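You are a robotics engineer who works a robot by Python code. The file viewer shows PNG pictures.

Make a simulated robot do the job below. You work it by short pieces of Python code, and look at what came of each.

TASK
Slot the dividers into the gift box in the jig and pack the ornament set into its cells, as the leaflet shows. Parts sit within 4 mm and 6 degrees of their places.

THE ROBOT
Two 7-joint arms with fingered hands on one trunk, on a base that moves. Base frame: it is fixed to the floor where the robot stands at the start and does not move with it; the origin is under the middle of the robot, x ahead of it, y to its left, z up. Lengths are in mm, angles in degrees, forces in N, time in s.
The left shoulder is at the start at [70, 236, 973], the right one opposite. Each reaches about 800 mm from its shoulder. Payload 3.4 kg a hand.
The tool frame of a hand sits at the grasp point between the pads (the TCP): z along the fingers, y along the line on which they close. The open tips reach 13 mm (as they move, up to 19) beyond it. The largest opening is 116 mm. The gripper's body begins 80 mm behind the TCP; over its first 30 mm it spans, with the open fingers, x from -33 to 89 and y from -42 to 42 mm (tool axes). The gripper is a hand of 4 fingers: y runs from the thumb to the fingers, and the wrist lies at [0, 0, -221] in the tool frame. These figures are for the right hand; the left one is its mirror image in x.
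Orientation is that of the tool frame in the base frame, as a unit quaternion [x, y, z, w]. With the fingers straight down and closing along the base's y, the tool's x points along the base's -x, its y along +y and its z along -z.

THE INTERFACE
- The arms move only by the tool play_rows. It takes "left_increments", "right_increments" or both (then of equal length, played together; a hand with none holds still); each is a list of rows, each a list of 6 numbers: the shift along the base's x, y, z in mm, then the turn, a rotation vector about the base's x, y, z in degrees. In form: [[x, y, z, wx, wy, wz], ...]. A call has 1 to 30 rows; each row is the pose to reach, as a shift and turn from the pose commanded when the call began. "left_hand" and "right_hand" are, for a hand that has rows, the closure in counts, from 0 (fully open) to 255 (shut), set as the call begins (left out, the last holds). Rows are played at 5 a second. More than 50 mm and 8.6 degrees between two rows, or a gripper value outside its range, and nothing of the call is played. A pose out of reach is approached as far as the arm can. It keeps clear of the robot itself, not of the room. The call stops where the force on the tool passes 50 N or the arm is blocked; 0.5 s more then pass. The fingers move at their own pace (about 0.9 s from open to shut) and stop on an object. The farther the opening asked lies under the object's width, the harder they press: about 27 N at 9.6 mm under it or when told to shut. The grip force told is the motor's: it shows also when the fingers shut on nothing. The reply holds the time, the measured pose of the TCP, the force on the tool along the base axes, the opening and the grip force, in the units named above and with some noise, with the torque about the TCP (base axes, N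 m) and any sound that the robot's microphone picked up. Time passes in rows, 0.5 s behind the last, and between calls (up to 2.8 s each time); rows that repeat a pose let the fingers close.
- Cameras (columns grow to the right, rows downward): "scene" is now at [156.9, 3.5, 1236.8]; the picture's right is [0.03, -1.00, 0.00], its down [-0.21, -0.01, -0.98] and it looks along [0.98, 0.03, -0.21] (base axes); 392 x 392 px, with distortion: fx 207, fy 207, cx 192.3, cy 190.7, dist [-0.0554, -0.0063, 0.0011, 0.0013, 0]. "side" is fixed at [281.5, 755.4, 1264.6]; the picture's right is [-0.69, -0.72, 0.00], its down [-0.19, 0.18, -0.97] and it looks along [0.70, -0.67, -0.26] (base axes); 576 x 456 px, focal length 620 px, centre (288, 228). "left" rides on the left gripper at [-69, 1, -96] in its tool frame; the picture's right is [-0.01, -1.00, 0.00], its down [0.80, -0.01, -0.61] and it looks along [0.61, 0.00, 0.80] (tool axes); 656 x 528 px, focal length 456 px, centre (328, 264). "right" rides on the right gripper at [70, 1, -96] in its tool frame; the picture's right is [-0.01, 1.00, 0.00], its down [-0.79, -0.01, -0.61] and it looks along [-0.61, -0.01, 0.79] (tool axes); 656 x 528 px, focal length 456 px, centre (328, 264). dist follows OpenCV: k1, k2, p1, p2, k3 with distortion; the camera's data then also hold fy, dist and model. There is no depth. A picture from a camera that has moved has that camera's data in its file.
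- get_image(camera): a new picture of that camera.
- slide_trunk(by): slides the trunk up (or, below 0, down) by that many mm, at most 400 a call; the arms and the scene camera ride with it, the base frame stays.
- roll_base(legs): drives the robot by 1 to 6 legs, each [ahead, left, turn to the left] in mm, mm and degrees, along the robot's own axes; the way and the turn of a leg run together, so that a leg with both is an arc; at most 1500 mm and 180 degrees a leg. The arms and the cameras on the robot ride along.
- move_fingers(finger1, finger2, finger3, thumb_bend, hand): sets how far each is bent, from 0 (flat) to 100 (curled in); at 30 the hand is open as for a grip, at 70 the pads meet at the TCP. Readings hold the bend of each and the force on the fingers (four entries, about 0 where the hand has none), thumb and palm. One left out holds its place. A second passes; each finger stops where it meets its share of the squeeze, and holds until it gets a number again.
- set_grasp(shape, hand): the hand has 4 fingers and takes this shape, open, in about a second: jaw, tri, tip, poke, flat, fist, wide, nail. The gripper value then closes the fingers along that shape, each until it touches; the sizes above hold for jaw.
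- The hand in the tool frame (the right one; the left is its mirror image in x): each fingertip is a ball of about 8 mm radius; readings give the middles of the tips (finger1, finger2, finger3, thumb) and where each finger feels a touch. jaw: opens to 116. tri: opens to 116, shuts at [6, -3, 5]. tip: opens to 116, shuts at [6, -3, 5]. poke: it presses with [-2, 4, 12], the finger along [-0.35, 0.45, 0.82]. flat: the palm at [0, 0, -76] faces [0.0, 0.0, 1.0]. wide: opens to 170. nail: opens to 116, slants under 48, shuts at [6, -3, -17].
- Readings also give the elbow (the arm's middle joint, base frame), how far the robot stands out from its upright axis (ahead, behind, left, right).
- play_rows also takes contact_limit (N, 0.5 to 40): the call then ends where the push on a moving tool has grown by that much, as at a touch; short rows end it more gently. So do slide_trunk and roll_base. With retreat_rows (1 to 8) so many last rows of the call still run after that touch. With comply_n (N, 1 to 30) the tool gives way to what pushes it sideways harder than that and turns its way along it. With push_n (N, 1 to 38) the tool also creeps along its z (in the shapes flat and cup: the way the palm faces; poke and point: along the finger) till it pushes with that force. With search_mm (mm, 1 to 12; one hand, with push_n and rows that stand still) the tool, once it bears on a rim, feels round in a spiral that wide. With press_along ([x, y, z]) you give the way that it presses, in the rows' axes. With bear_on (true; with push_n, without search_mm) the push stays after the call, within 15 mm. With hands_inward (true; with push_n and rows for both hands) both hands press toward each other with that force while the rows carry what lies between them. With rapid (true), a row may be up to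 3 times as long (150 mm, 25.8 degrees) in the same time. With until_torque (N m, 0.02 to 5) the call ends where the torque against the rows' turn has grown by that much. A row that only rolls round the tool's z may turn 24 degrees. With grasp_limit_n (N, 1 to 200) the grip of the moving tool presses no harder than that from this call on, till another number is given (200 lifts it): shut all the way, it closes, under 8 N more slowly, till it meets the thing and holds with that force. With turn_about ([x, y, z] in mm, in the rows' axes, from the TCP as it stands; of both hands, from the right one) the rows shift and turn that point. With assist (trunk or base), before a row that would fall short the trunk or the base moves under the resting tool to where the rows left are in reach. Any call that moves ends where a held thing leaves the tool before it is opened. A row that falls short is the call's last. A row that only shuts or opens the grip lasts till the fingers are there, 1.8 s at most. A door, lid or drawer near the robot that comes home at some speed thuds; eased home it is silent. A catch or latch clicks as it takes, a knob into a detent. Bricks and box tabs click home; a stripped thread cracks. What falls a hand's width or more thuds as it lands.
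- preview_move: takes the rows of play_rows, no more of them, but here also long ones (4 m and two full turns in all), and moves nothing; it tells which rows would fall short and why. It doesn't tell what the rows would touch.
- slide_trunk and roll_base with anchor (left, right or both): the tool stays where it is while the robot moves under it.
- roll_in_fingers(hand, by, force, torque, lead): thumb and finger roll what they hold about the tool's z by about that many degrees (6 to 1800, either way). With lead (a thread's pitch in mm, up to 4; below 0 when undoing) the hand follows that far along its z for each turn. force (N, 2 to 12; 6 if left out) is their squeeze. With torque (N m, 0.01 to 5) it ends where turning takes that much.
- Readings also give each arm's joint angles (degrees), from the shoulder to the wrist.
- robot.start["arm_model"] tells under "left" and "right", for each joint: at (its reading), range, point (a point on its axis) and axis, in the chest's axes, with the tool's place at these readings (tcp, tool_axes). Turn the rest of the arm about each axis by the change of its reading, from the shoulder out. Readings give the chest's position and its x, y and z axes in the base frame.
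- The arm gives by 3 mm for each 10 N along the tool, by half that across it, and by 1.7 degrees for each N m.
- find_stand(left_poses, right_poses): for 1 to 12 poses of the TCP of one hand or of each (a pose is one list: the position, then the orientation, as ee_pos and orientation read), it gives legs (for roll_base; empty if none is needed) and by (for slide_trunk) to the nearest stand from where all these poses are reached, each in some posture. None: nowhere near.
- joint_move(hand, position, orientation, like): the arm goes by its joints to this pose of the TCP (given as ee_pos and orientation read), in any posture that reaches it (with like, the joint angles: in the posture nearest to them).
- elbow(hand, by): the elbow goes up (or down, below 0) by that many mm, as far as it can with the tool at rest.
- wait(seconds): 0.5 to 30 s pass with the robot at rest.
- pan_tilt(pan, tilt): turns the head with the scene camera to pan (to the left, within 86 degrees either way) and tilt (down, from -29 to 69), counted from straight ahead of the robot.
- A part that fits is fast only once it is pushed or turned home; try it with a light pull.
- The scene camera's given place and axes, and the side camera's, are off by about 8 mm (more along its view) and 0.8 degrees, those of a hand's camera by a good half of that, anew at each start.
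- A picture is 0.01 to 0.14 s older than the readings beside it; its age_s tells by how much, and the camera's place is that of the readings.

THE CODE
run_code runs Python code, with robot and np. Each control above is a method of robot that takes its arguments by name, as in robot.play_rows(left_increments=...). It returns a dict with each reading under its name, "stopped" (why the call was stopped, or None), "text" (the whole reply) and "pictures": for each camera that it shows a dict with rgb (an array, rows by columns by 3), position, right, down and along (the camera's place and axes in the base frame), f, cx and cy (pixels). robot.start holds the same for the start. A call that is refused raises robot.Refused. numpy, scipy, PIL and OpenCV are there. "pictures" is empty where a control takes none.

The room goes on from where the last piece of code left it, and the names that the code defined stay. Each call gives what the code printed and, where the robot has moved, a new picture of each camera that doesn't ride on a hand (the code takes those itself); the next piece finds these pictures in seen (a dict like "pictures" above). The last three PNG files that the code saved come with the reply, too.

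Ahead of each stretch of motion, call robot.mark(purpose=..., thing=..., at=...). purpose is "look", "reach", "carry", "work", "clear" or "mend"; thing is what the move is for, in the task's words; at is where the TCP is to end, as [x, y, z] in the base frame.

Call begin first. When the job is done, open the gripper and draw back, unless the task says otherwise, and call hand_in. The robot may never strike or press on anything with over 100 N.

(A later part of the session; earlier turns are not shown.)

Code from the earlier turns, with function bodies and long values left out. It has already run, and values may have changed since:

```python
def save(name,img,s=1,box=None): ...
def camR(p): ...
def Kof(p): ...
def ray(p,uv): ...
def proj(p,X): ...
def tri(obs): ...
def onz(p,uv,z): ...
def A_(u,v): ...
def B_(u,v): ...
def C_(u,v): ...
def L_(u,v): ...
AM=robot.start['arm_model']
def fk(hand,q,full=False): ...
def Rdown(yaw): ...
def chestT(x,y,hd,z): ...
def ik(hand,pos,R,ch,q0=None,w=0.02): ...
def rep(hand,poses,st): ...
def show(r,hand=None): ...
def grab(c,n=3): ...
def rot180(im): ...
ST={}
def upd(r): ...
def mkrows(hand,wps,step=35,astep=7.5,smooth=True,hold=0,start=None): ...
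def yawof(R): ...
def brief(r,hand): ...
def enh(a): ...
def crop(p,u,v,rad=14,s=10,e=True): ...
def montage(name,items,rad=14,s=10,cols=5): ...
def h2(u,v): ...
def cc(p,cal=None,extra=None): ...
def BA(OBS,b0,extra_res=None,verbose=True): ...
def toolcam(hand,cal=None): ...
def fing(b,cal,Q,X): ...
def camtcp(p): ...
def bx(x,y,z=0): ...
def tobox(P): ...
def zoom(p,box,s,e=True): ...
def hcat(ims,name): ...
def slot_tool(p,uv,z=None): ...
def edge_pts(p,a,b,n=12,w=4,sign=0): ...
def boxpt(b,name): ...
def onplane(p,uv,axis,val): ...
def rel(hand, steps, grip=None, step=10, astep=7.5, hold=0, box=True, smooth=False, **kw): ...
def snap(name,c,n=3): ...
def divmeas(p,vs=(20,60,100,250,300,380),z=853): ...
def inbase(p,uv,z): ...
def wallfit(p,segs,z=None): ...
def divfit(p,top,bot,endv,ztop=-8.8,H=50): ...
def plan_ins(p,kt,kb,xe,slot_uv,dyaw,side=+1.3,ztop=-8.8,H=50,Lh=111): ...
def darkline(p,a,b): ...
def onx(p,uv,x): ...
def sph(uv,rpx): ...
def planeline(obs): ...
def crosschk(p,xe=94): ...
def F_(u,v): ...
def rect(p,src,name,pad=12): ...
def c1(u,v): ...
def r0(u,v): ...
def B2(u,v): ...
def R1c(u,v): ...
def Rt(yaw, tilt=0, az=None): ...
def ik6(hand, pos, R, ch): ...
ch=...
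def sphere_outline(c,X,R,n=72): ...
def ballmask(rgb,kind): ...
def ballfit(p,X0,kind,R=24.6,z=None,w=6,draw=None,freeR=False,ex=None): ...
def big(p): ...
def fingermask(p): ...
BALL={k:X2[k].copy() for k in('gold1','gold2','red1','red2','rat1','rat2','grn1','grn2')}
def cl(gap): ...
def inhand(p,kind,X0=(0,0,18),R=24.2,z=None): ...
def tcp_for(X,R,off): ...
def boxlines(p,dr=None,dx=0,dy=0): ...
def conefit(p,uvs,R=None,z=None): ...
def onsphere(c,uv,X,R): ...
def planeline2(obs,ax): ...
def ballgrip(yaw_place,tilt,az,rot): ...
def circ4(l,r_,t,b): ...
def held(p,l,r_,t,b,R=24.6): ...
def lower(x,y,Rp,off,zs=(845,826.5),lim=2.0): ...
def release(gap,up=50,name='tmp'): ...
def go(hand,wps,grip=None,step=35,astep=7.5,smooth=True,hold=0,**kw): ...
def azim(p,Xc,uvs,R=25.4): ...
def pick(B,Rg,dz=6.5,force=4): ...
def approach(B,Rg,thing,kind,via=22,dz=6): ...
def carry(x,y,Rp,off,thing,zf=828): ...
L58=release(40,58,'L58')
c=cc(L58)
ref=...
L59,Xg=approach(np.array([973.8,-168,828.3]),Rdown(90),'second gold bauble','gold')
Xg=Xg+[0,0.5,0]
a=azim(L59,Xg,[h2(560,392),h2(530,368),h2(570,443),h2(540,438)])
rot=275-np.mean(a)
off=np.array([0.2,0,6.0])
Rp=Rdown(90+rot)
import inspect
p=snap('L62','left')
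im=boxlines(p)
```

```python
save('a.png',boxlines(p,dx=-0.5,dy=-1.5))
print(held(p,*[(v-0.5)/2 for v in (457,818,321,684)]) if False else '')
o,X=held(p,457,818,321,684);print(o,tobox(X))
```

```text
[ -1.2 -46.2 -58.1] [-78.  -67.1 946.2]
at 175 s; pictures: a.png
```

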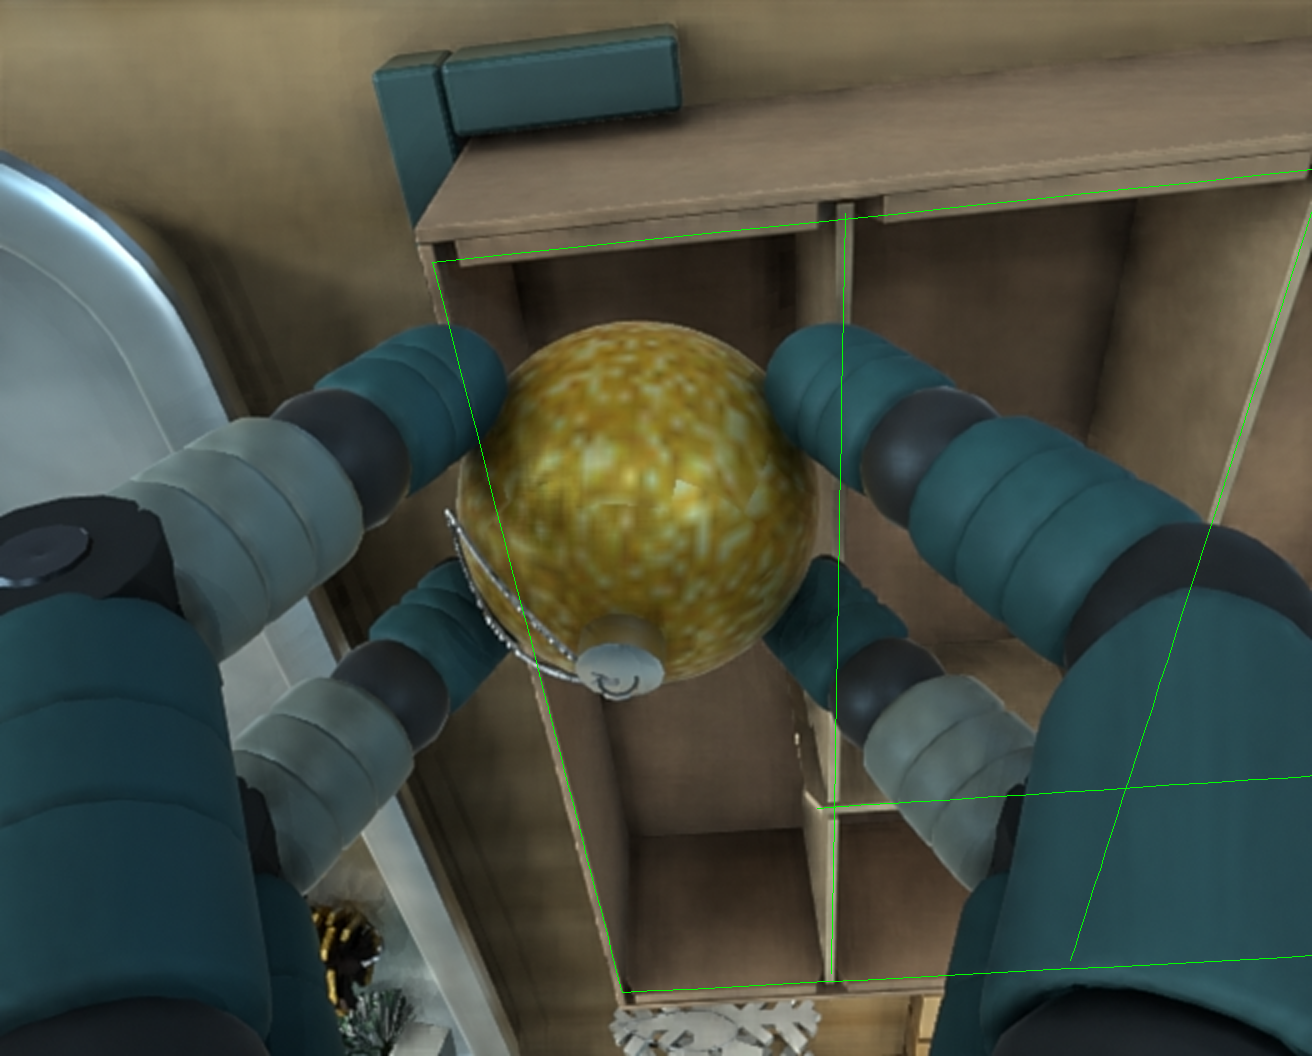

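```python
o,X=held(p,*[(v-0.5)/2 for v in (457,818,321,684)]);print(o,tobox(X))
c=cc(p)
for nm,uv,z in [('div near',(845,205),852.7),('div far',(829,980),852.7),('wall near in',(436,262),855),('wall far in',(624,992),855),('liner',(640,243),852.7)]:
    print(nm,tobox(onz(c,h2(*uv),z)))
print(ST['r']['left_fingertips'])
```

```text
[0.9 1.  6.6] [ -81.  -114.1  881.3]
div near [-109.6  -81.5  852.7]
div far [111.5 -82.  852.7]
wall near in [-108.4 -140.9  855. ]
wall far in [ 107.4 -140.8  855. ]
liner [-107.3 -111.2  852.7]
[[-18.9, 25.2, 4.8], [19.3, 25.7, 5.4], [18.9, -24.0, 4.6], [-19.0, -23.5, 3.5]]
at 175 s; pictures: none, as the robot has not moved
```

```python
robot.mark(purpose='carry',thing='gold bauble',at=list(ST['left'][0]+[0,1,-19]))
r=rel('left',[(0,1.2,-8),(0,1.2,-19)],step=8,contact_limit=2)
p=snap('L63','left');save('a.png',boxlines(p,dx=0,dy=-1.7));print(r['left_fingertips'],r['left_finger forces'])
print(tobox(ST['left'][0]+ST['left'][1].apply([.9,1,6.6])))
```

```text
t 176.6 stop None pos [934.1, 75.7, 869.3] yaw 179.08 z [-0.002, -0.002, -1.0] F [0.3, -0.8, 1.1] M [-0.05, -0.02, 0.0] gap 31.7 gf 4.1 q [57.3, 93.5, -97.2, 141.7, -122.2, 64.9, 159.5]
    ["left joints allow a turn about the tool's z of: [330.0, -10.0]"]
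   box [ -82.5 -111.4  869.3]
[[-18.9, 25.2, 4.8], [19.1, 25.8, 4.1], [18.9, -24.0, 4.6], [-19.0, -23.5, 3.5]] [3.7, 5.2, 3.7, 0.1, 4.3, 0.0]
[ -81.1 -113.3  863.2]
at 177 s; pictures: scene, side, a.png
```

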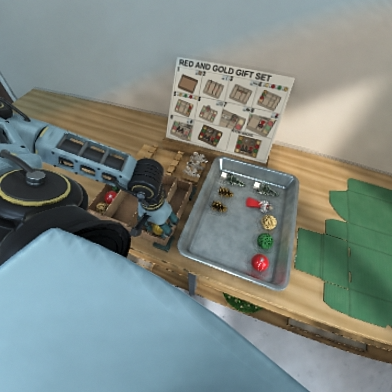

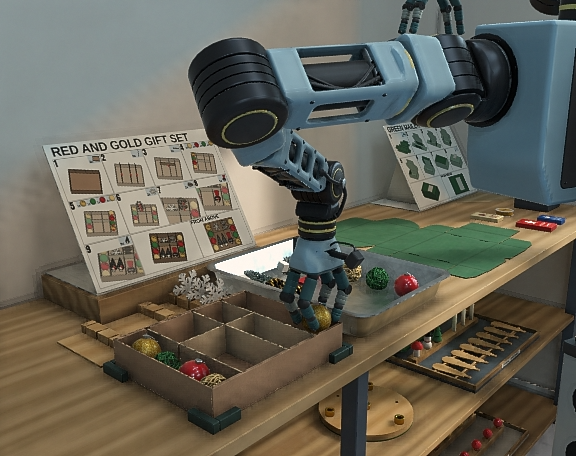

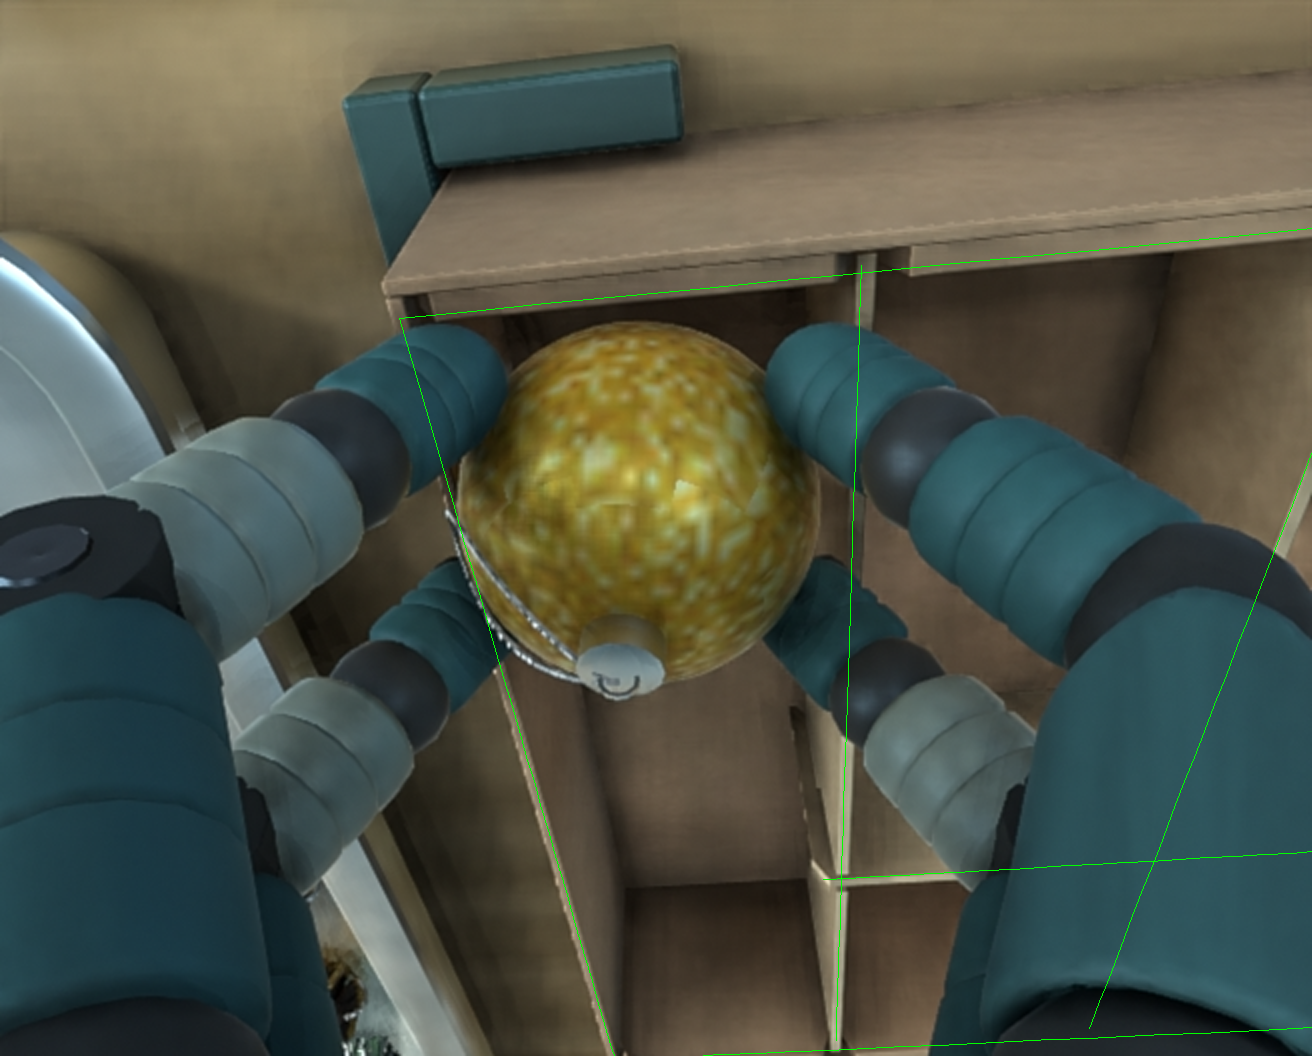

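```python
robot.mark(purpose='clear',thing='gold bauble',at=list(ST['left'][0]+[0,0,12]))
r=rel('left',[(0,0,0)],grip=cl(46),hold=1)
print(r['text'][-300:])
p=snap('L64','left');dr=boxlines(p,dx=0,dy=-1.7)
Xg,Rr,_=ballfit(p,bx(-81,-113,828),'gold',z=827.9,freeR=True,draw=dr,ex=fingermask(p),w=4);print(tobox(Xg),Rr);save('a.png',dr)
```

```text
t 179.4 stop None pos [934.1, 75.8, 869.0] yaw 179.08 z [-0.002, 0.0, -1.0] F [-0.5, 1.0, 0.4] M [-0.01, 0.01, 0.06] gap 46.5 gf 0.0 q [57.3, 93.5, -97.2, 141.6, -122.2, 64.9, 159.6]
    ["left joints allow a turn about the tool's z of: [330.0, -10.0]"]
   box [ -82.5 -111.3  869. ]
.0, -10.0]
trunk travel left (down, up): [-751.0, 189.0]
robot x, y, heading: [609.7, -155.4, -15.3]
stands out: [593.0, 263.0, 577.0, 309.0]
chest position: [614.3, -152.9, 1244.5]
chest axes: [[0.9653, -0.2611, -0.0022], [0.2611, 0.9653, -0.001], [0.0024, 0.0004, 1.0]]
head pan, tilt: [42.0, 55.0]
[ -79.1 -112.9  827.9] 23.97511475973798
at 179 s; pictures: scene, side, a.png
```

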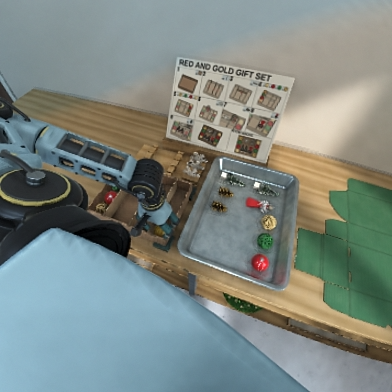

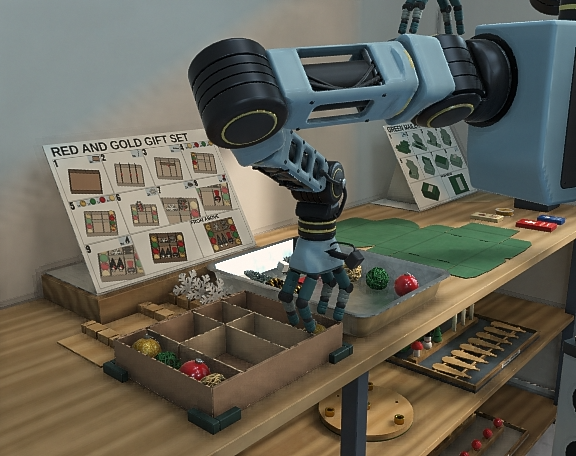

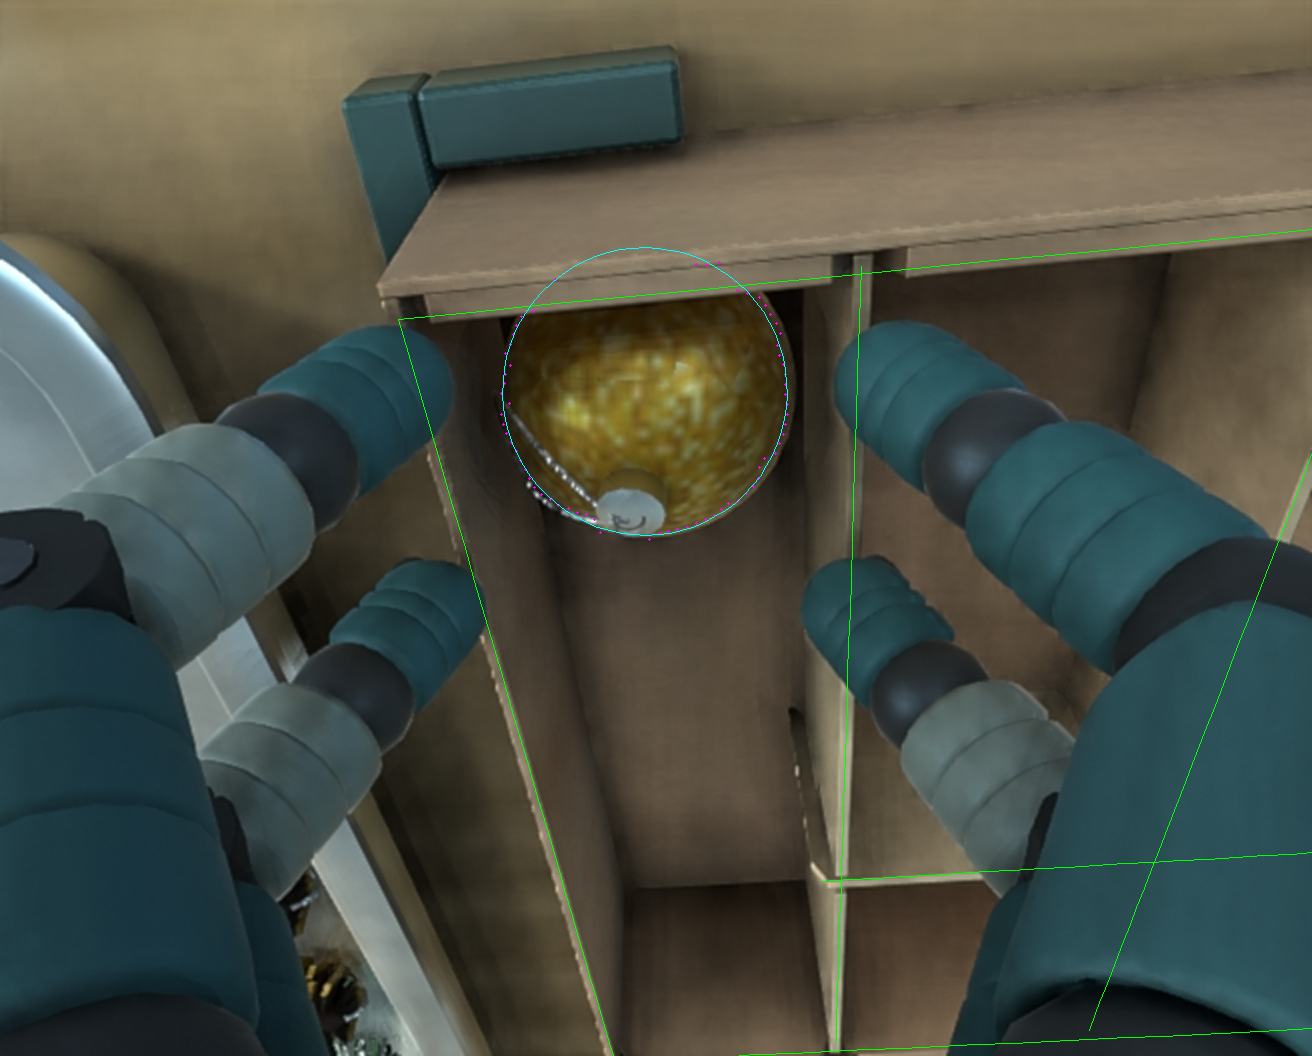

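```python
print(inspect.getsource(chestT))
ch=chestT(ST['r']) if chestT.__code__.co_argcount else chestT()
def J(pos,R):
    q,e=ik6('left',pos,R.as_matrix(),ch);return np.round(q),round(e,1)
q0=np.array(ST['r']['left_joint angles']) if 'left_joint angles' in ST['r'] else None
print([k for k in ST['r'] if 'left' in k])
```

```text
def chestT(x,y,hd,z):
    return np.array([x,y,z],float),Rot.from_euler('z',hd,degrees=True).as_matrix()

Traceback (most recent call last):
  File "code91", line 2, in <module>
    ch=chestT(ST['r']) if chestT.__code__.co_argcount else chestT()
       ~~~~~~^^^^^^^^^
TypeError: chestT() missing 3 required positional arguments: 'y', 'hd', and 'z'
at 179 s; pictures: none, as the robot has not moved
```

```python
print([k for k in ST['r']])
def CH():
    r=ST['r'];return np.array(r['chest position']),np.array(r['chest axes']).T
def Q(): 
    r=ST['r'];return np.array([r[k] for k in r if k.startswith('left') and 'joint' in k and 'allow' not in k][0])
print(Q())
def J(pos,R,ch=None,q0=None):
    rg=AM['left']['range'];old=rg[6];rg[6]=[-720,720]
    q,e=ik('left',pos,R.as_matrix(),ch or CH(),q0=Q() if q0 is None else q0);rg[6]=old;return np.round(q),round(e,1)
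print(AM['left']['range'])
for nm,B,yaw in [('grn',BALL['grn2'],150),('grn',BALL['grn2'],180),('pl',bx(-27,-112,863),185),('red',BALL['red2'],90),('pl',bx(27,-112,863),185),('rat',BALL['rat2'],160),('pl',bx(81,-112,863),185)]:
    print(nm,yaw,J(np.array(B)+[0,0,6],Rdown(yaw)))
```

```text
['stopped', 'text', 'clock', 'left_ee_pos', 'left_orientation', 'left_force', 'left_mean force', 'left_moment', 'left_finger_gap', 'left_gripper_force', 'left_shape', 'left_bend', 'left_finger forces', 'left_fingertips', 'left_joint angles', 'left_elbow', 'right_ee_pos', 'right_orientation', 'right_force', 'right_mean force', 'right_moment', 'right_finger_gap', 'right_gripper_force', 'right_shape', 'right_bend', 'right_finger forces', 'right_fingertips', 'right_joint angles', 'right_elbow', "left joints allow a turn about the tool's z of", 'trunk travel left (down, up)', 'robot x, y, heading', 'stands out', 'chest position', 'chest axes', 'head pan, tilt', 'pictures']
[  57.3   93.5  -97.2  141.6 -122.2   64.9  159.6]
[[-66.0, 170.0], [-23.0, 147.0], [-147.0, 147.0], [2.0, 144.0], [-164.0, 164.0], [-115.0, 115.0], [-172.0, 172.0]]
grn 150 (array([  66.,   20.,  -94.,   86., -112.,   77.,  144.]), np.float64(0.0))
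grn 180 (array([  64.,   20.,  -91.,   86., -114.,   78.,  174.]), np.float64(0.0))
pl 185 (array([  60.,   88.,  -94.,  131., -114.,   66.,  158.]), np.float64(0.0))
red 90 (array([  68.,   21., -100.,  100., -114.,   77.,   99.]), np.float64(0.0))
pl 185 (array([  63.,   82.,  -91.,  120., -108.,   68.,  151.]), np.float64(0.0))
rat 160 (array([  67.,   17.,  -90.,   70., -109.,   76.,  141.]), np.float64(0.0))
pl 185 (array([  65.,   76.,  -89.,  107., -104.,   69.,  144.]), np.float64(0.0))
at 179 s; pictures: none, as the robot has not moved
```

```python
B=np.array([1047.7,-229.4,826.5]);Rg=Rdown(165)
p,Xg=approach(B,Rg,'green ball','green')
```

```text
t 183.0 stop None pos [1046.0, -229.2, 883.9] yaw 164.83 z [-0.006, 0.001, -1.0] F [0.4, 0.1, -0.2] M [-0.01, -0.01, 0.03] gap 43.7 gf 0.0 q [69.7, 22.9, -90.2, 93.3, -109.2, 83.1, 161.6]
    ["left joints allow a turn about the tool's z of: [330.0, -10.0]"]
[1048.3 -229.9  826.5] 24.0
at 183 s; pictures: scene, side, a.png
```

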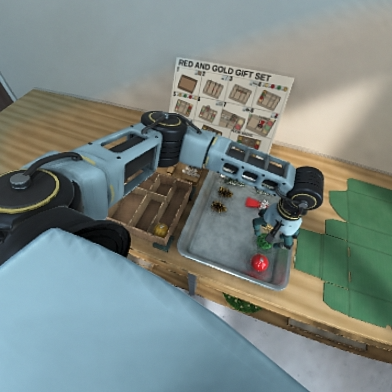

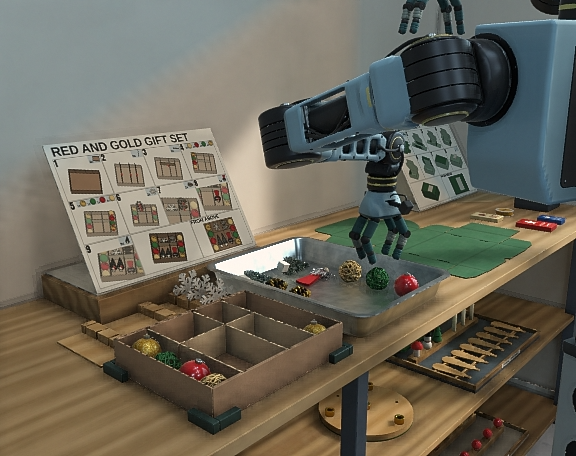

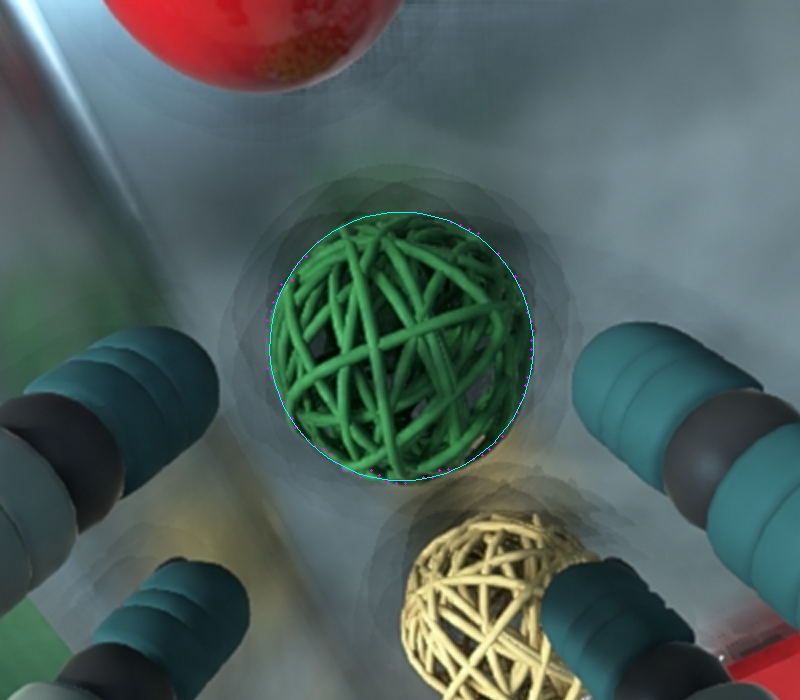

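```python
B=np.array([1048.2,-229.8,826.3])
r=pick(B,Rg,dz=5.5,force=4)
p=snap('L65','left');o,X,res=inhand(p,'green',X0=(0,0,6),R=24.0);print(o,X,res)
```

```text
t 184.5 stop None pos [1048.8, -227.5, 829.3] yaw 165.07 z [0.002, 0.002, -1.0] F [-0.5, 0.5, 0.1] M [-0.02, 0.0, 0.03] gap 43.7 gf 0.1 q [66.0, 20.9, -94.2, 87.3, -112.7, 76.7, 160.0]
    ["left joints allow a turn about the tool's z of: [330.0, -10.0]"]
t 185.5 stop None pos [1048.7, -227.4, 829.2] yaw 165.07 z [0.004, 0.001, -1.0] F [0.6, 1.0, 0.3] M [0.02, 0.01, 0.01] gap 31.3 gf 4.2 q [65.9, 21.0, -94.2, 87.4, -112.7, 76.6, 160.1]
    ["left joints allow a turn about the tool's z of: [330.0, -10.0]"]
   box [   5.1 -423.4  829.2]
[[-18.9, 23.8, 4.8], [19.2, 24.3, 4.8], [19.0, -23.8, 4.4], [-19.3, -22.6, 5.6]] [2.7, 2.6, 2.7, 0.1, 3.1, 0.0]
[-0.3  0.9  2.1] [1048.1 -229.5  827.7] 0.14022254821203006
at 186 s; pictures: scene, side, ih.png
```

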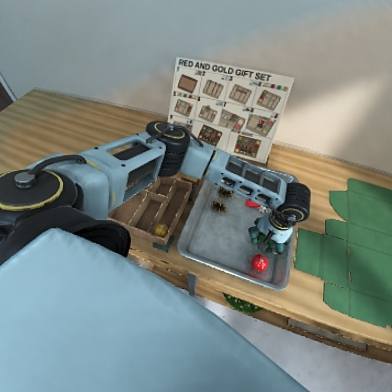

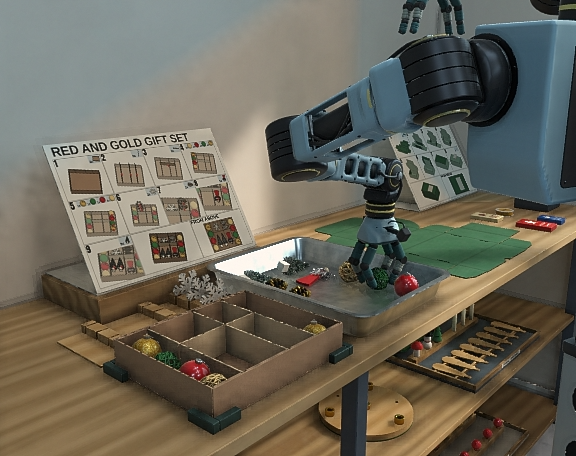

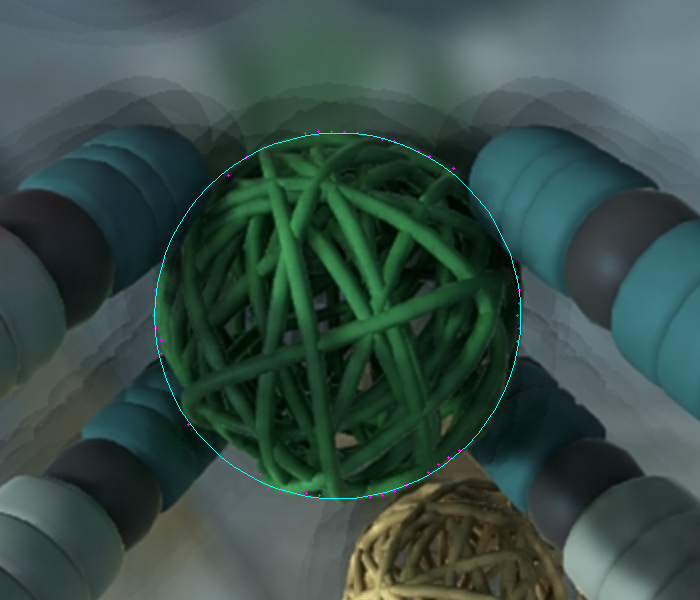

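```python
off=np.array([0,0.8,2.6]);Rp=Rdown(185)
p=carry(-26.5,-112.8,Rp,off,'green ball',zf=865)
o,X,res=inhand(p,'green',X0=(0,0,3),R=24.0);print(o,tobox(X),res)
save('a.png',boxlines(p,dy=-1.7))
```

```text
t 189.9 stop None pos [990.9, 80.5, 885.8] yaw -174.96 z [-0.004, -0.002, -1.0] F [-0.1, 0.0, -0.5] M [0.01, -0.02, -0.03] gap 31.2 gf 3.7 q [61.7, 90.0, -91.8, 132.9, -111.5, 68.5, 157.2]
    ["left joints allow a turn about the tool's z of: [330.0, -10.0]"]
[[-18.7, 24.2, 3.5], [19.0, 22.4, 4.3], [18.5, -23.2, 3.8], [-18.8, -22.5, 4.2]] [3.8, 2.2, 3.2, 0.1, 2.7, 0.1] ball [ -25.  -112.8  883.2]
[-0.6  1.6  1.3] [ -25.5 -113.6  884.5] 0.13666576258732377
at 190 s; pictures: scene, side, ih.png, a.png
```

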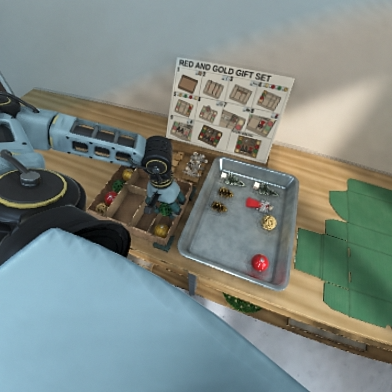

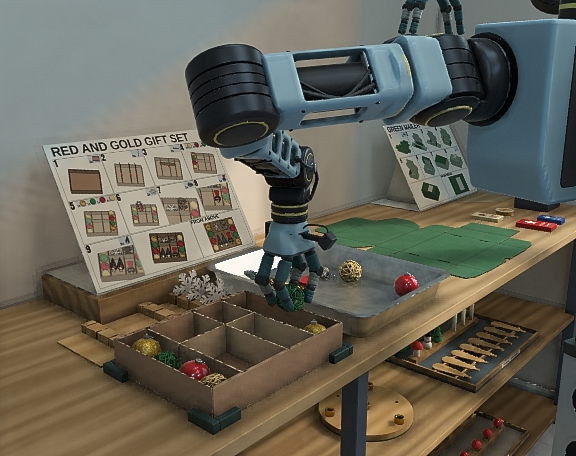

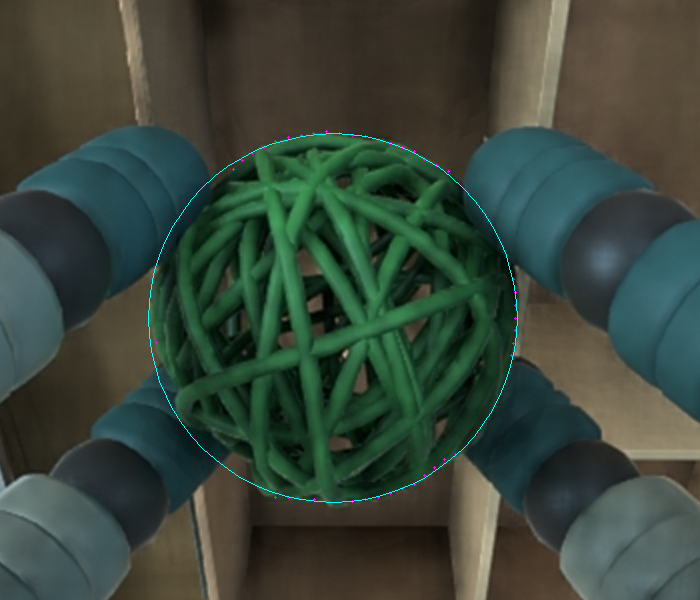

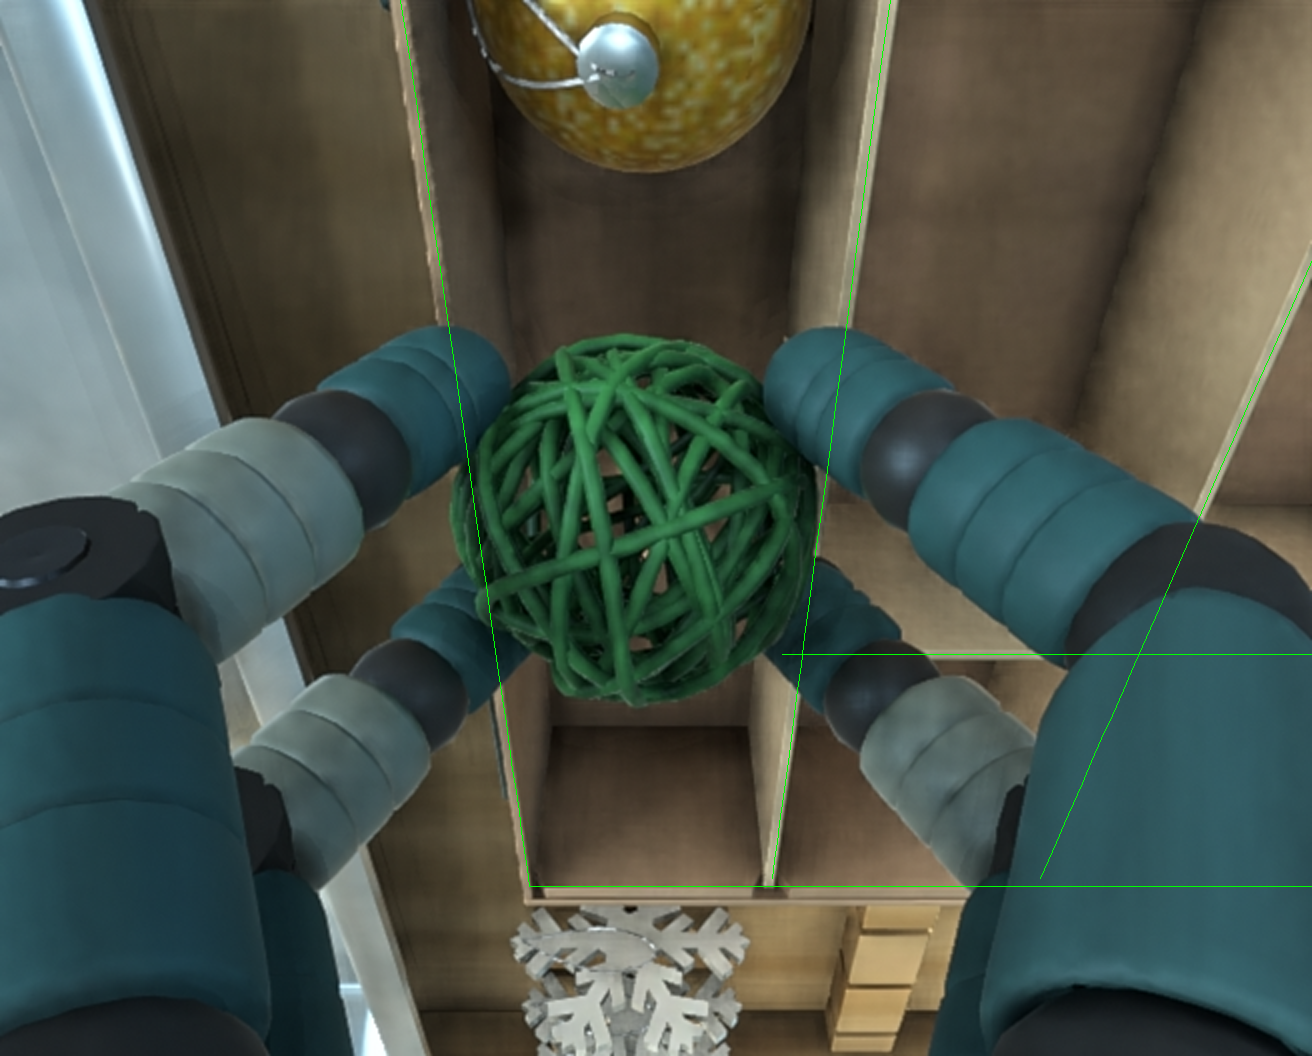

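```python
r=rel('left',[(-1.2,0.2,-7),(-1.2,0.2,-17.5)],step=8,contact_limit=2)
print(tobox(ST['left'][0]+ST['left'][1].apply([-.3,1.2,2])))
robot.mark(purpose='clear',thing='green ball',at=list(ST['left'][0]+[0,0,12]))
r=rel('left',[(0,0,0)],grip=cl(44),hold=1)
p=snap('L66','left');dr=boxlines(p,dx=0,dy=-1.7)
Xg,Rr,_=ballfit(p,bx(-27,-113,827.3),'green',z=827.3,R=24,draw=dr,w=4);print(tobox(Xg),Rr);save('a.png',dr)
```

```text
t 191.3 stop None pos [989.9, 80.7, 869.6] yaw -174.96 z [-0.006, -0.002, -1.0] F [-0.3, -0.4, 0.2] M [0.02, -0.01, 0.01] gap 31.5 gf 4.2 q [59.8, 88.3, -93.1, 131.2, -113.9, 66.3, 158.2]
    ["left joints allow a turn about the tool's z of: [330.0, -10.0]"]
   box [ -26.5 -111.4  869.6]
[ -26.8 -112.6  867.6]
t 192.5 stop None pos [989.9, 80.6, 869.7] yaw -174.96 z [-0.004, -0.002, -1.0] F [-1.0, -0.4, -0.8] M [-0.03, 0.0, -0.03] gap 44.8 gf 0.1 q [59.8, 88.3, -93.1, 131.2, -113.9, 66.3, 158.2]
    ["left joints allow a turn about the tool's z of: [330.0, -10.0]"]
   box [ -26.5 -111.5  869.7]
[ -29.2 -113.9  827.3] 24
at 193 s; pictures: scene, side, a.png
```

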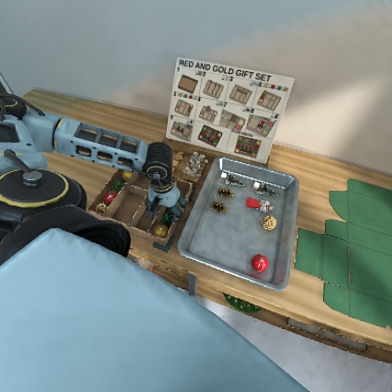

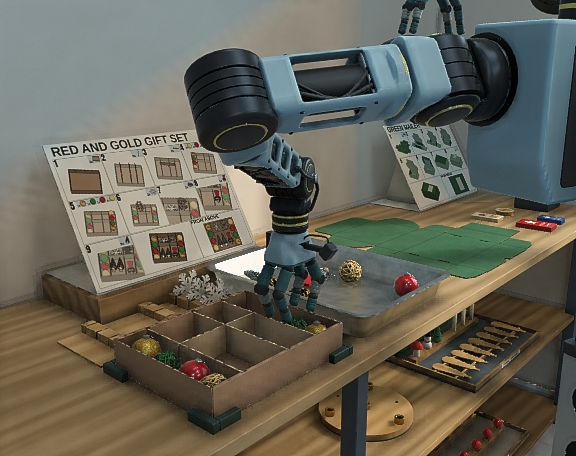

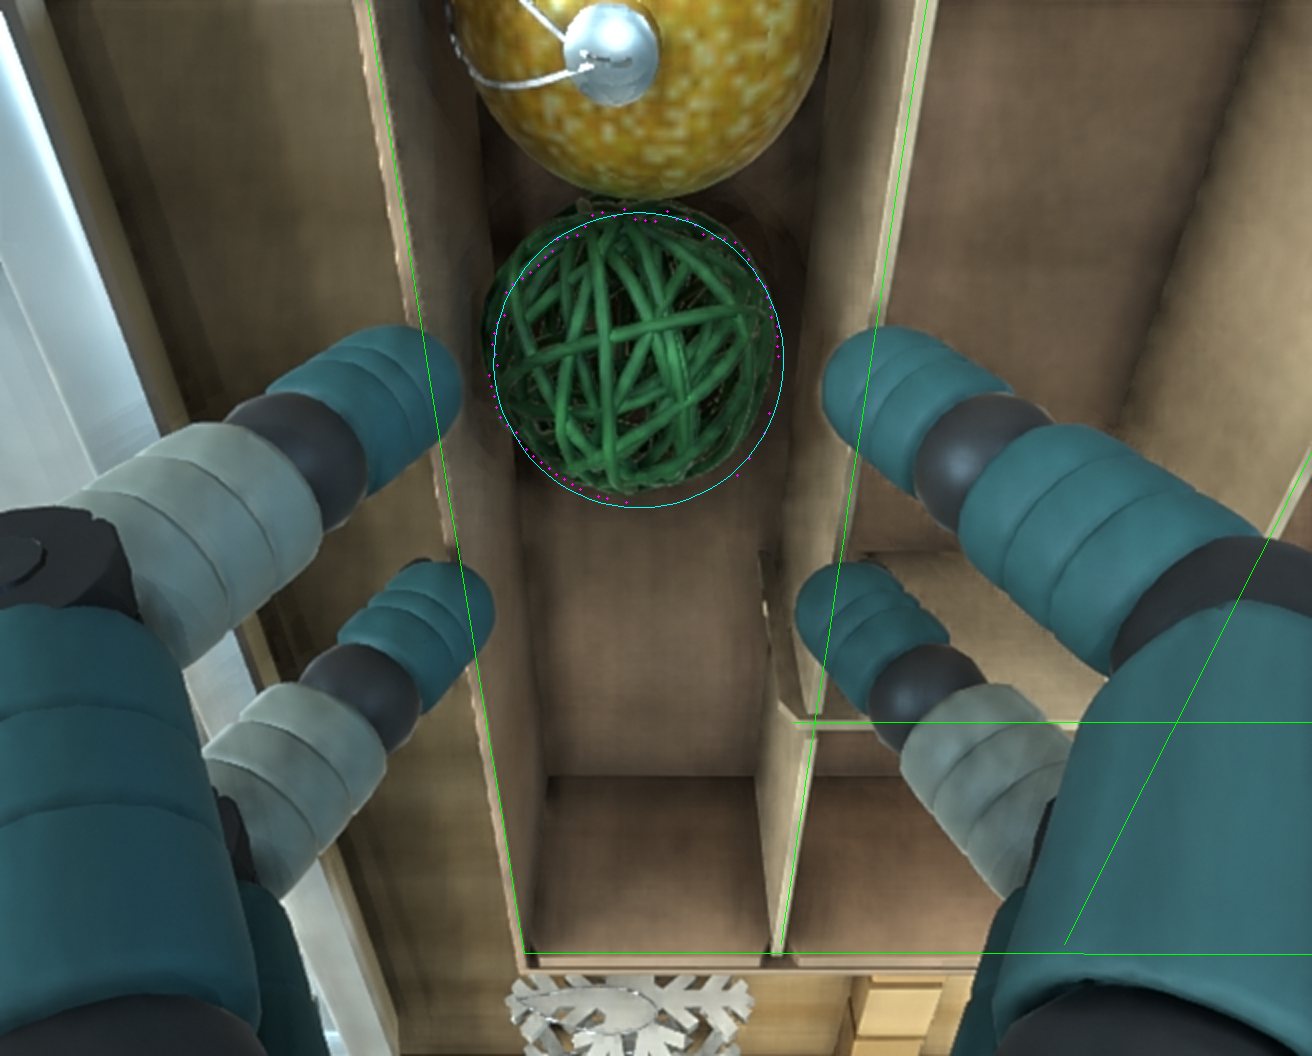

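```python
p=snap('L67','left');dr=boxlines(p,dx=0,dy=-1.7)
Xg,Rr,_=ballfit(p,bx(-31.5,-115,827.3),'green',z=827.3,R=24,draw=dr,w=3);print(tobox(Xg),Rr)
Xg,Rr,_=ballfit(p,bx(-80,-113,827.9),'gold',z=827.9,R=24.6,draw=dr,w=3);print(tobox(Xg),Rr)
save('a.png',dr[:700,300:1000],1.5)
X,R_=conefit(p,[h2(483,345),h2(778,345),h2(630,198),h2(630,492)],z=827.3);print(tobox(X),R_)
```

```text
[ -32.4 -115.6  827.3] 24
[ -82.7 -113.   827.9] 24.6
[ -31.8 -115.1  827.3] 23.876832275448432
at 193 s; pictures: a.png
```

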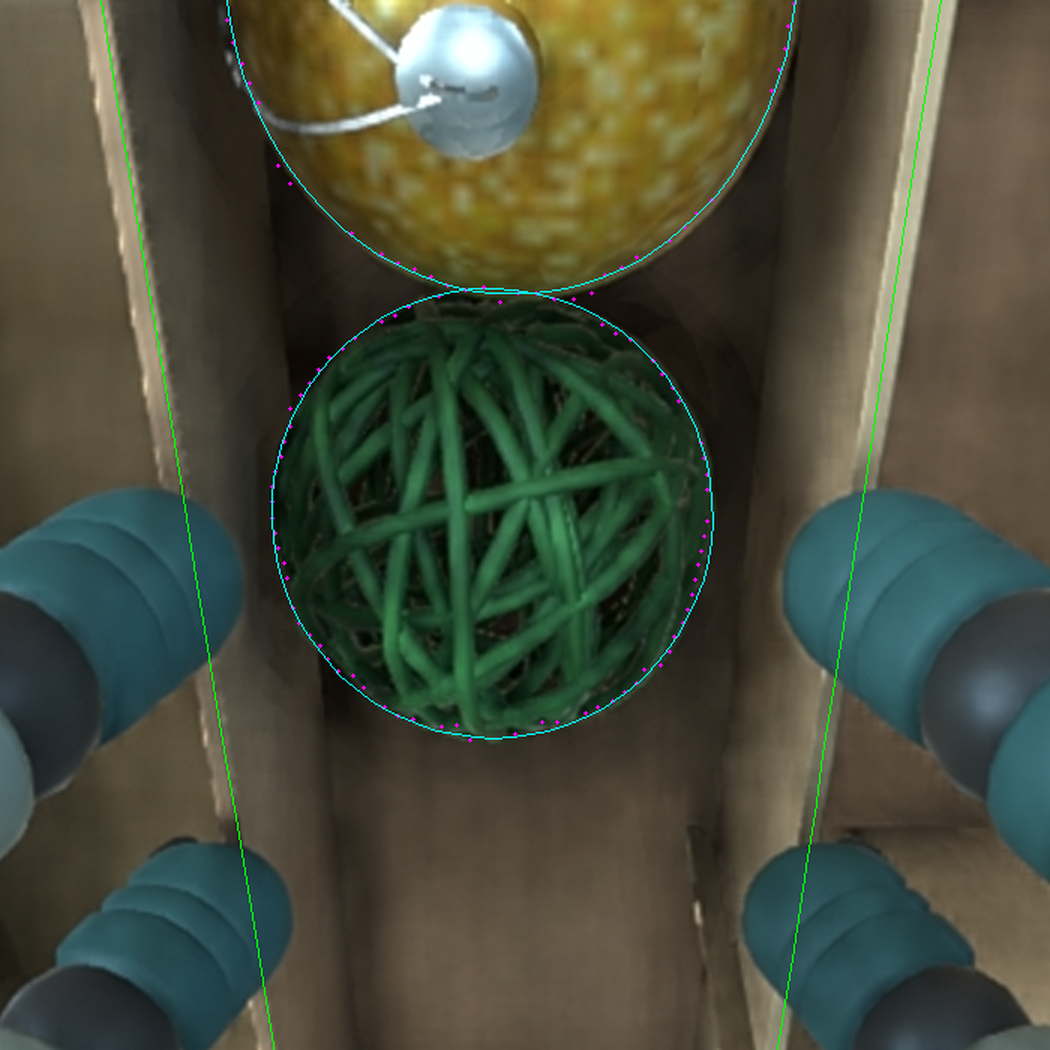

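```python
tip=np.array(ST['r']['left_fingertips'][0]);print(tip)
p0,R0=ST['left'];tw=tobox(p0+R0.apply(tip));print(tw)
d=np.array([-34.8,-116.5])-tw[:2]
robot.mark(purpose='mend',thing='green ball',at=list(bx(*(tobox(p0)+[d[0],d[1],-6]))))
r=rel('left',[(d[0]*.3,d[1]*.3,3),(d[0],d[1],1)],step=10)
r=rel('left',[(0,0,-9)],step=1.5,contact_limit=1.5)
print(r['left_fingertips'],r['left_finger forces'])
p=snap('L68','left');print(tobox(ST['left'][0]+ST['left'][1].apply(r['left_fingertips'][0])));save('a.png',boxlines(p,dy=-1.7))
```

```text
[-18.8  30.    4.8]
[ -45.3 -142.4  864.8]
t 193.7 stop None pos [995.5, 106.7, 869.1] yaw -174.96 z [-0.006, -0.002, -1.0] F [-0.2, -0.2, -0.2] M [0.02, 0.01, 0.01] gap 44.8 gf 0.1 q [59.3, 92.0, -92.7, 129.2, -111.7, 64.1, 152.3]
    ["left joints allow a turn about the tool's z of: [320.0, -20.0]"]
   box [-18.6 -86.  869.1]
t 195.7 stop stopped in row 6 (left hand): the force on the tool changed by as much as was asked; the commanded pose now lies on the row's line, as far along as the tool got pos [998.4, 104.7, 862.3] yaw -174.96 z [-0.006, -0.002, -1.0] F [-0.5, 0.1, 0.0] M [-0.02, -0.02, -0.02] gap 44.8 gf 0.0 q [58.8, 90.9, -93.0, 128.0, -112.2, 63.5, 152.6]
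    ["left joints allow a turn about the tool's z of: [320.0, -20.0]", "stopped in row 6 (left hand): the force on the tool changed by as much as was asked; the commanded pose now lies on the row's line, as far along as the tool got"]
   box [-15.9 -88.2 862.3]
[[-19.2, 30.1, 3.6], [18.9, 29.9, 4.1], [18.9, -30.1, 4.3], [-19.1, -30.0, 5.0]] [0.2, 0.1, 0.0, 0.0, 0.0, 0.0]
[ -34.9 -118.4  858.5]
at 196 s; pictures: scene, side, a.png
```

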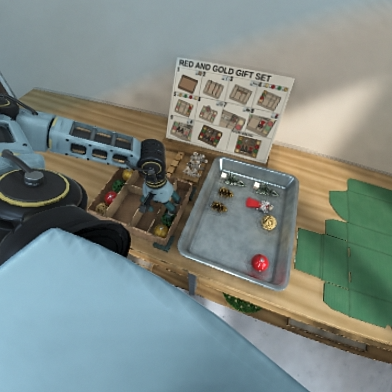

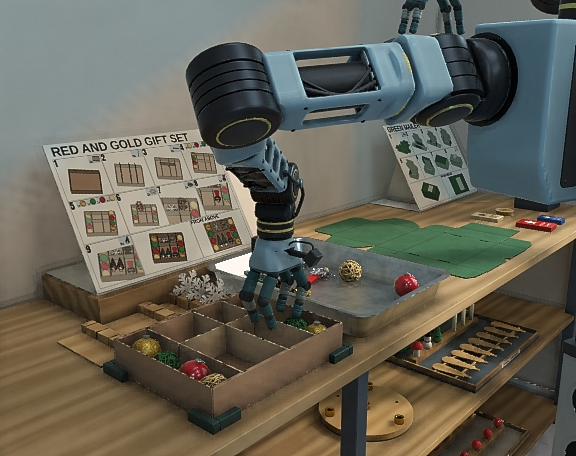

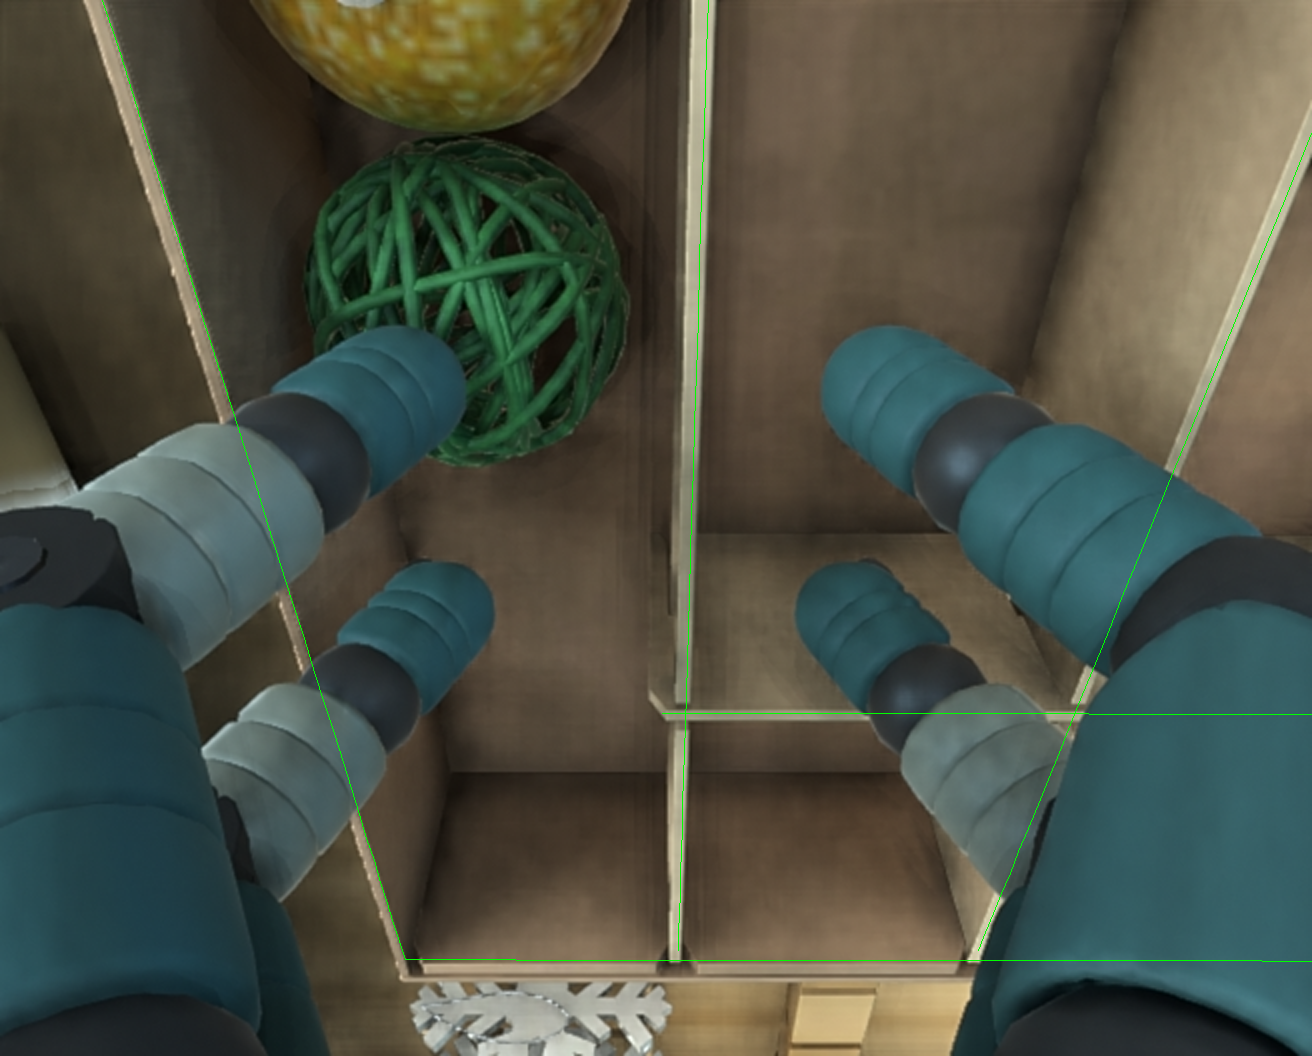

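```python
r=rel('left',[(0,0,-0.8),(5,2.2,-0.8),(10.4,4.6,-0.8)],step=2.5)
print(r['left_fingertips'],r['left_finger forces'])
p=snap('L69','left');print(tobox(ST['left'][0]+ST['left'][1].apply(r['left_fingertips'][0])));dr=boxlines(p,dy=-1.7)
Xg,Rr,_=ballfit(p,bx(-28,-114,827.3),'green',z=827.3,R=24,draw=dr,w=4);print(tobox(Xg),Rr);save('a.png',dr)
```

```text
t 197.2 stop None pos [1007.4, 110.9, 862.7] yaw -174.96 z [-0.002, -0.008, -1.0] F [-0.3, -1.9, 4.6] M [-0.17, 0.09, 0.01] gap 44.8 gf 0.0 q [58.9, 91.0, -92.4, 126.1, -110.6, 62.8, 150.1]
    ["left joints allow a turn about the tool's z of: [320.0, -20.0]"]
   box [ -6.4 -82.8 862.7]
[[-18.0, 30.3, 4.9], [18.9, 29.9, 4.1], [18.9, -30.1, 4.3], [-19.1, -30.0, 5.0]] [4.9, 0.0, 0.0, 0.0, 0.0, 0.0]
[ -24.6 -114.3  857.5]
[ -30.8 -115.7  827.3] 24
at 197 s; pictures: scene, side, a.png
```

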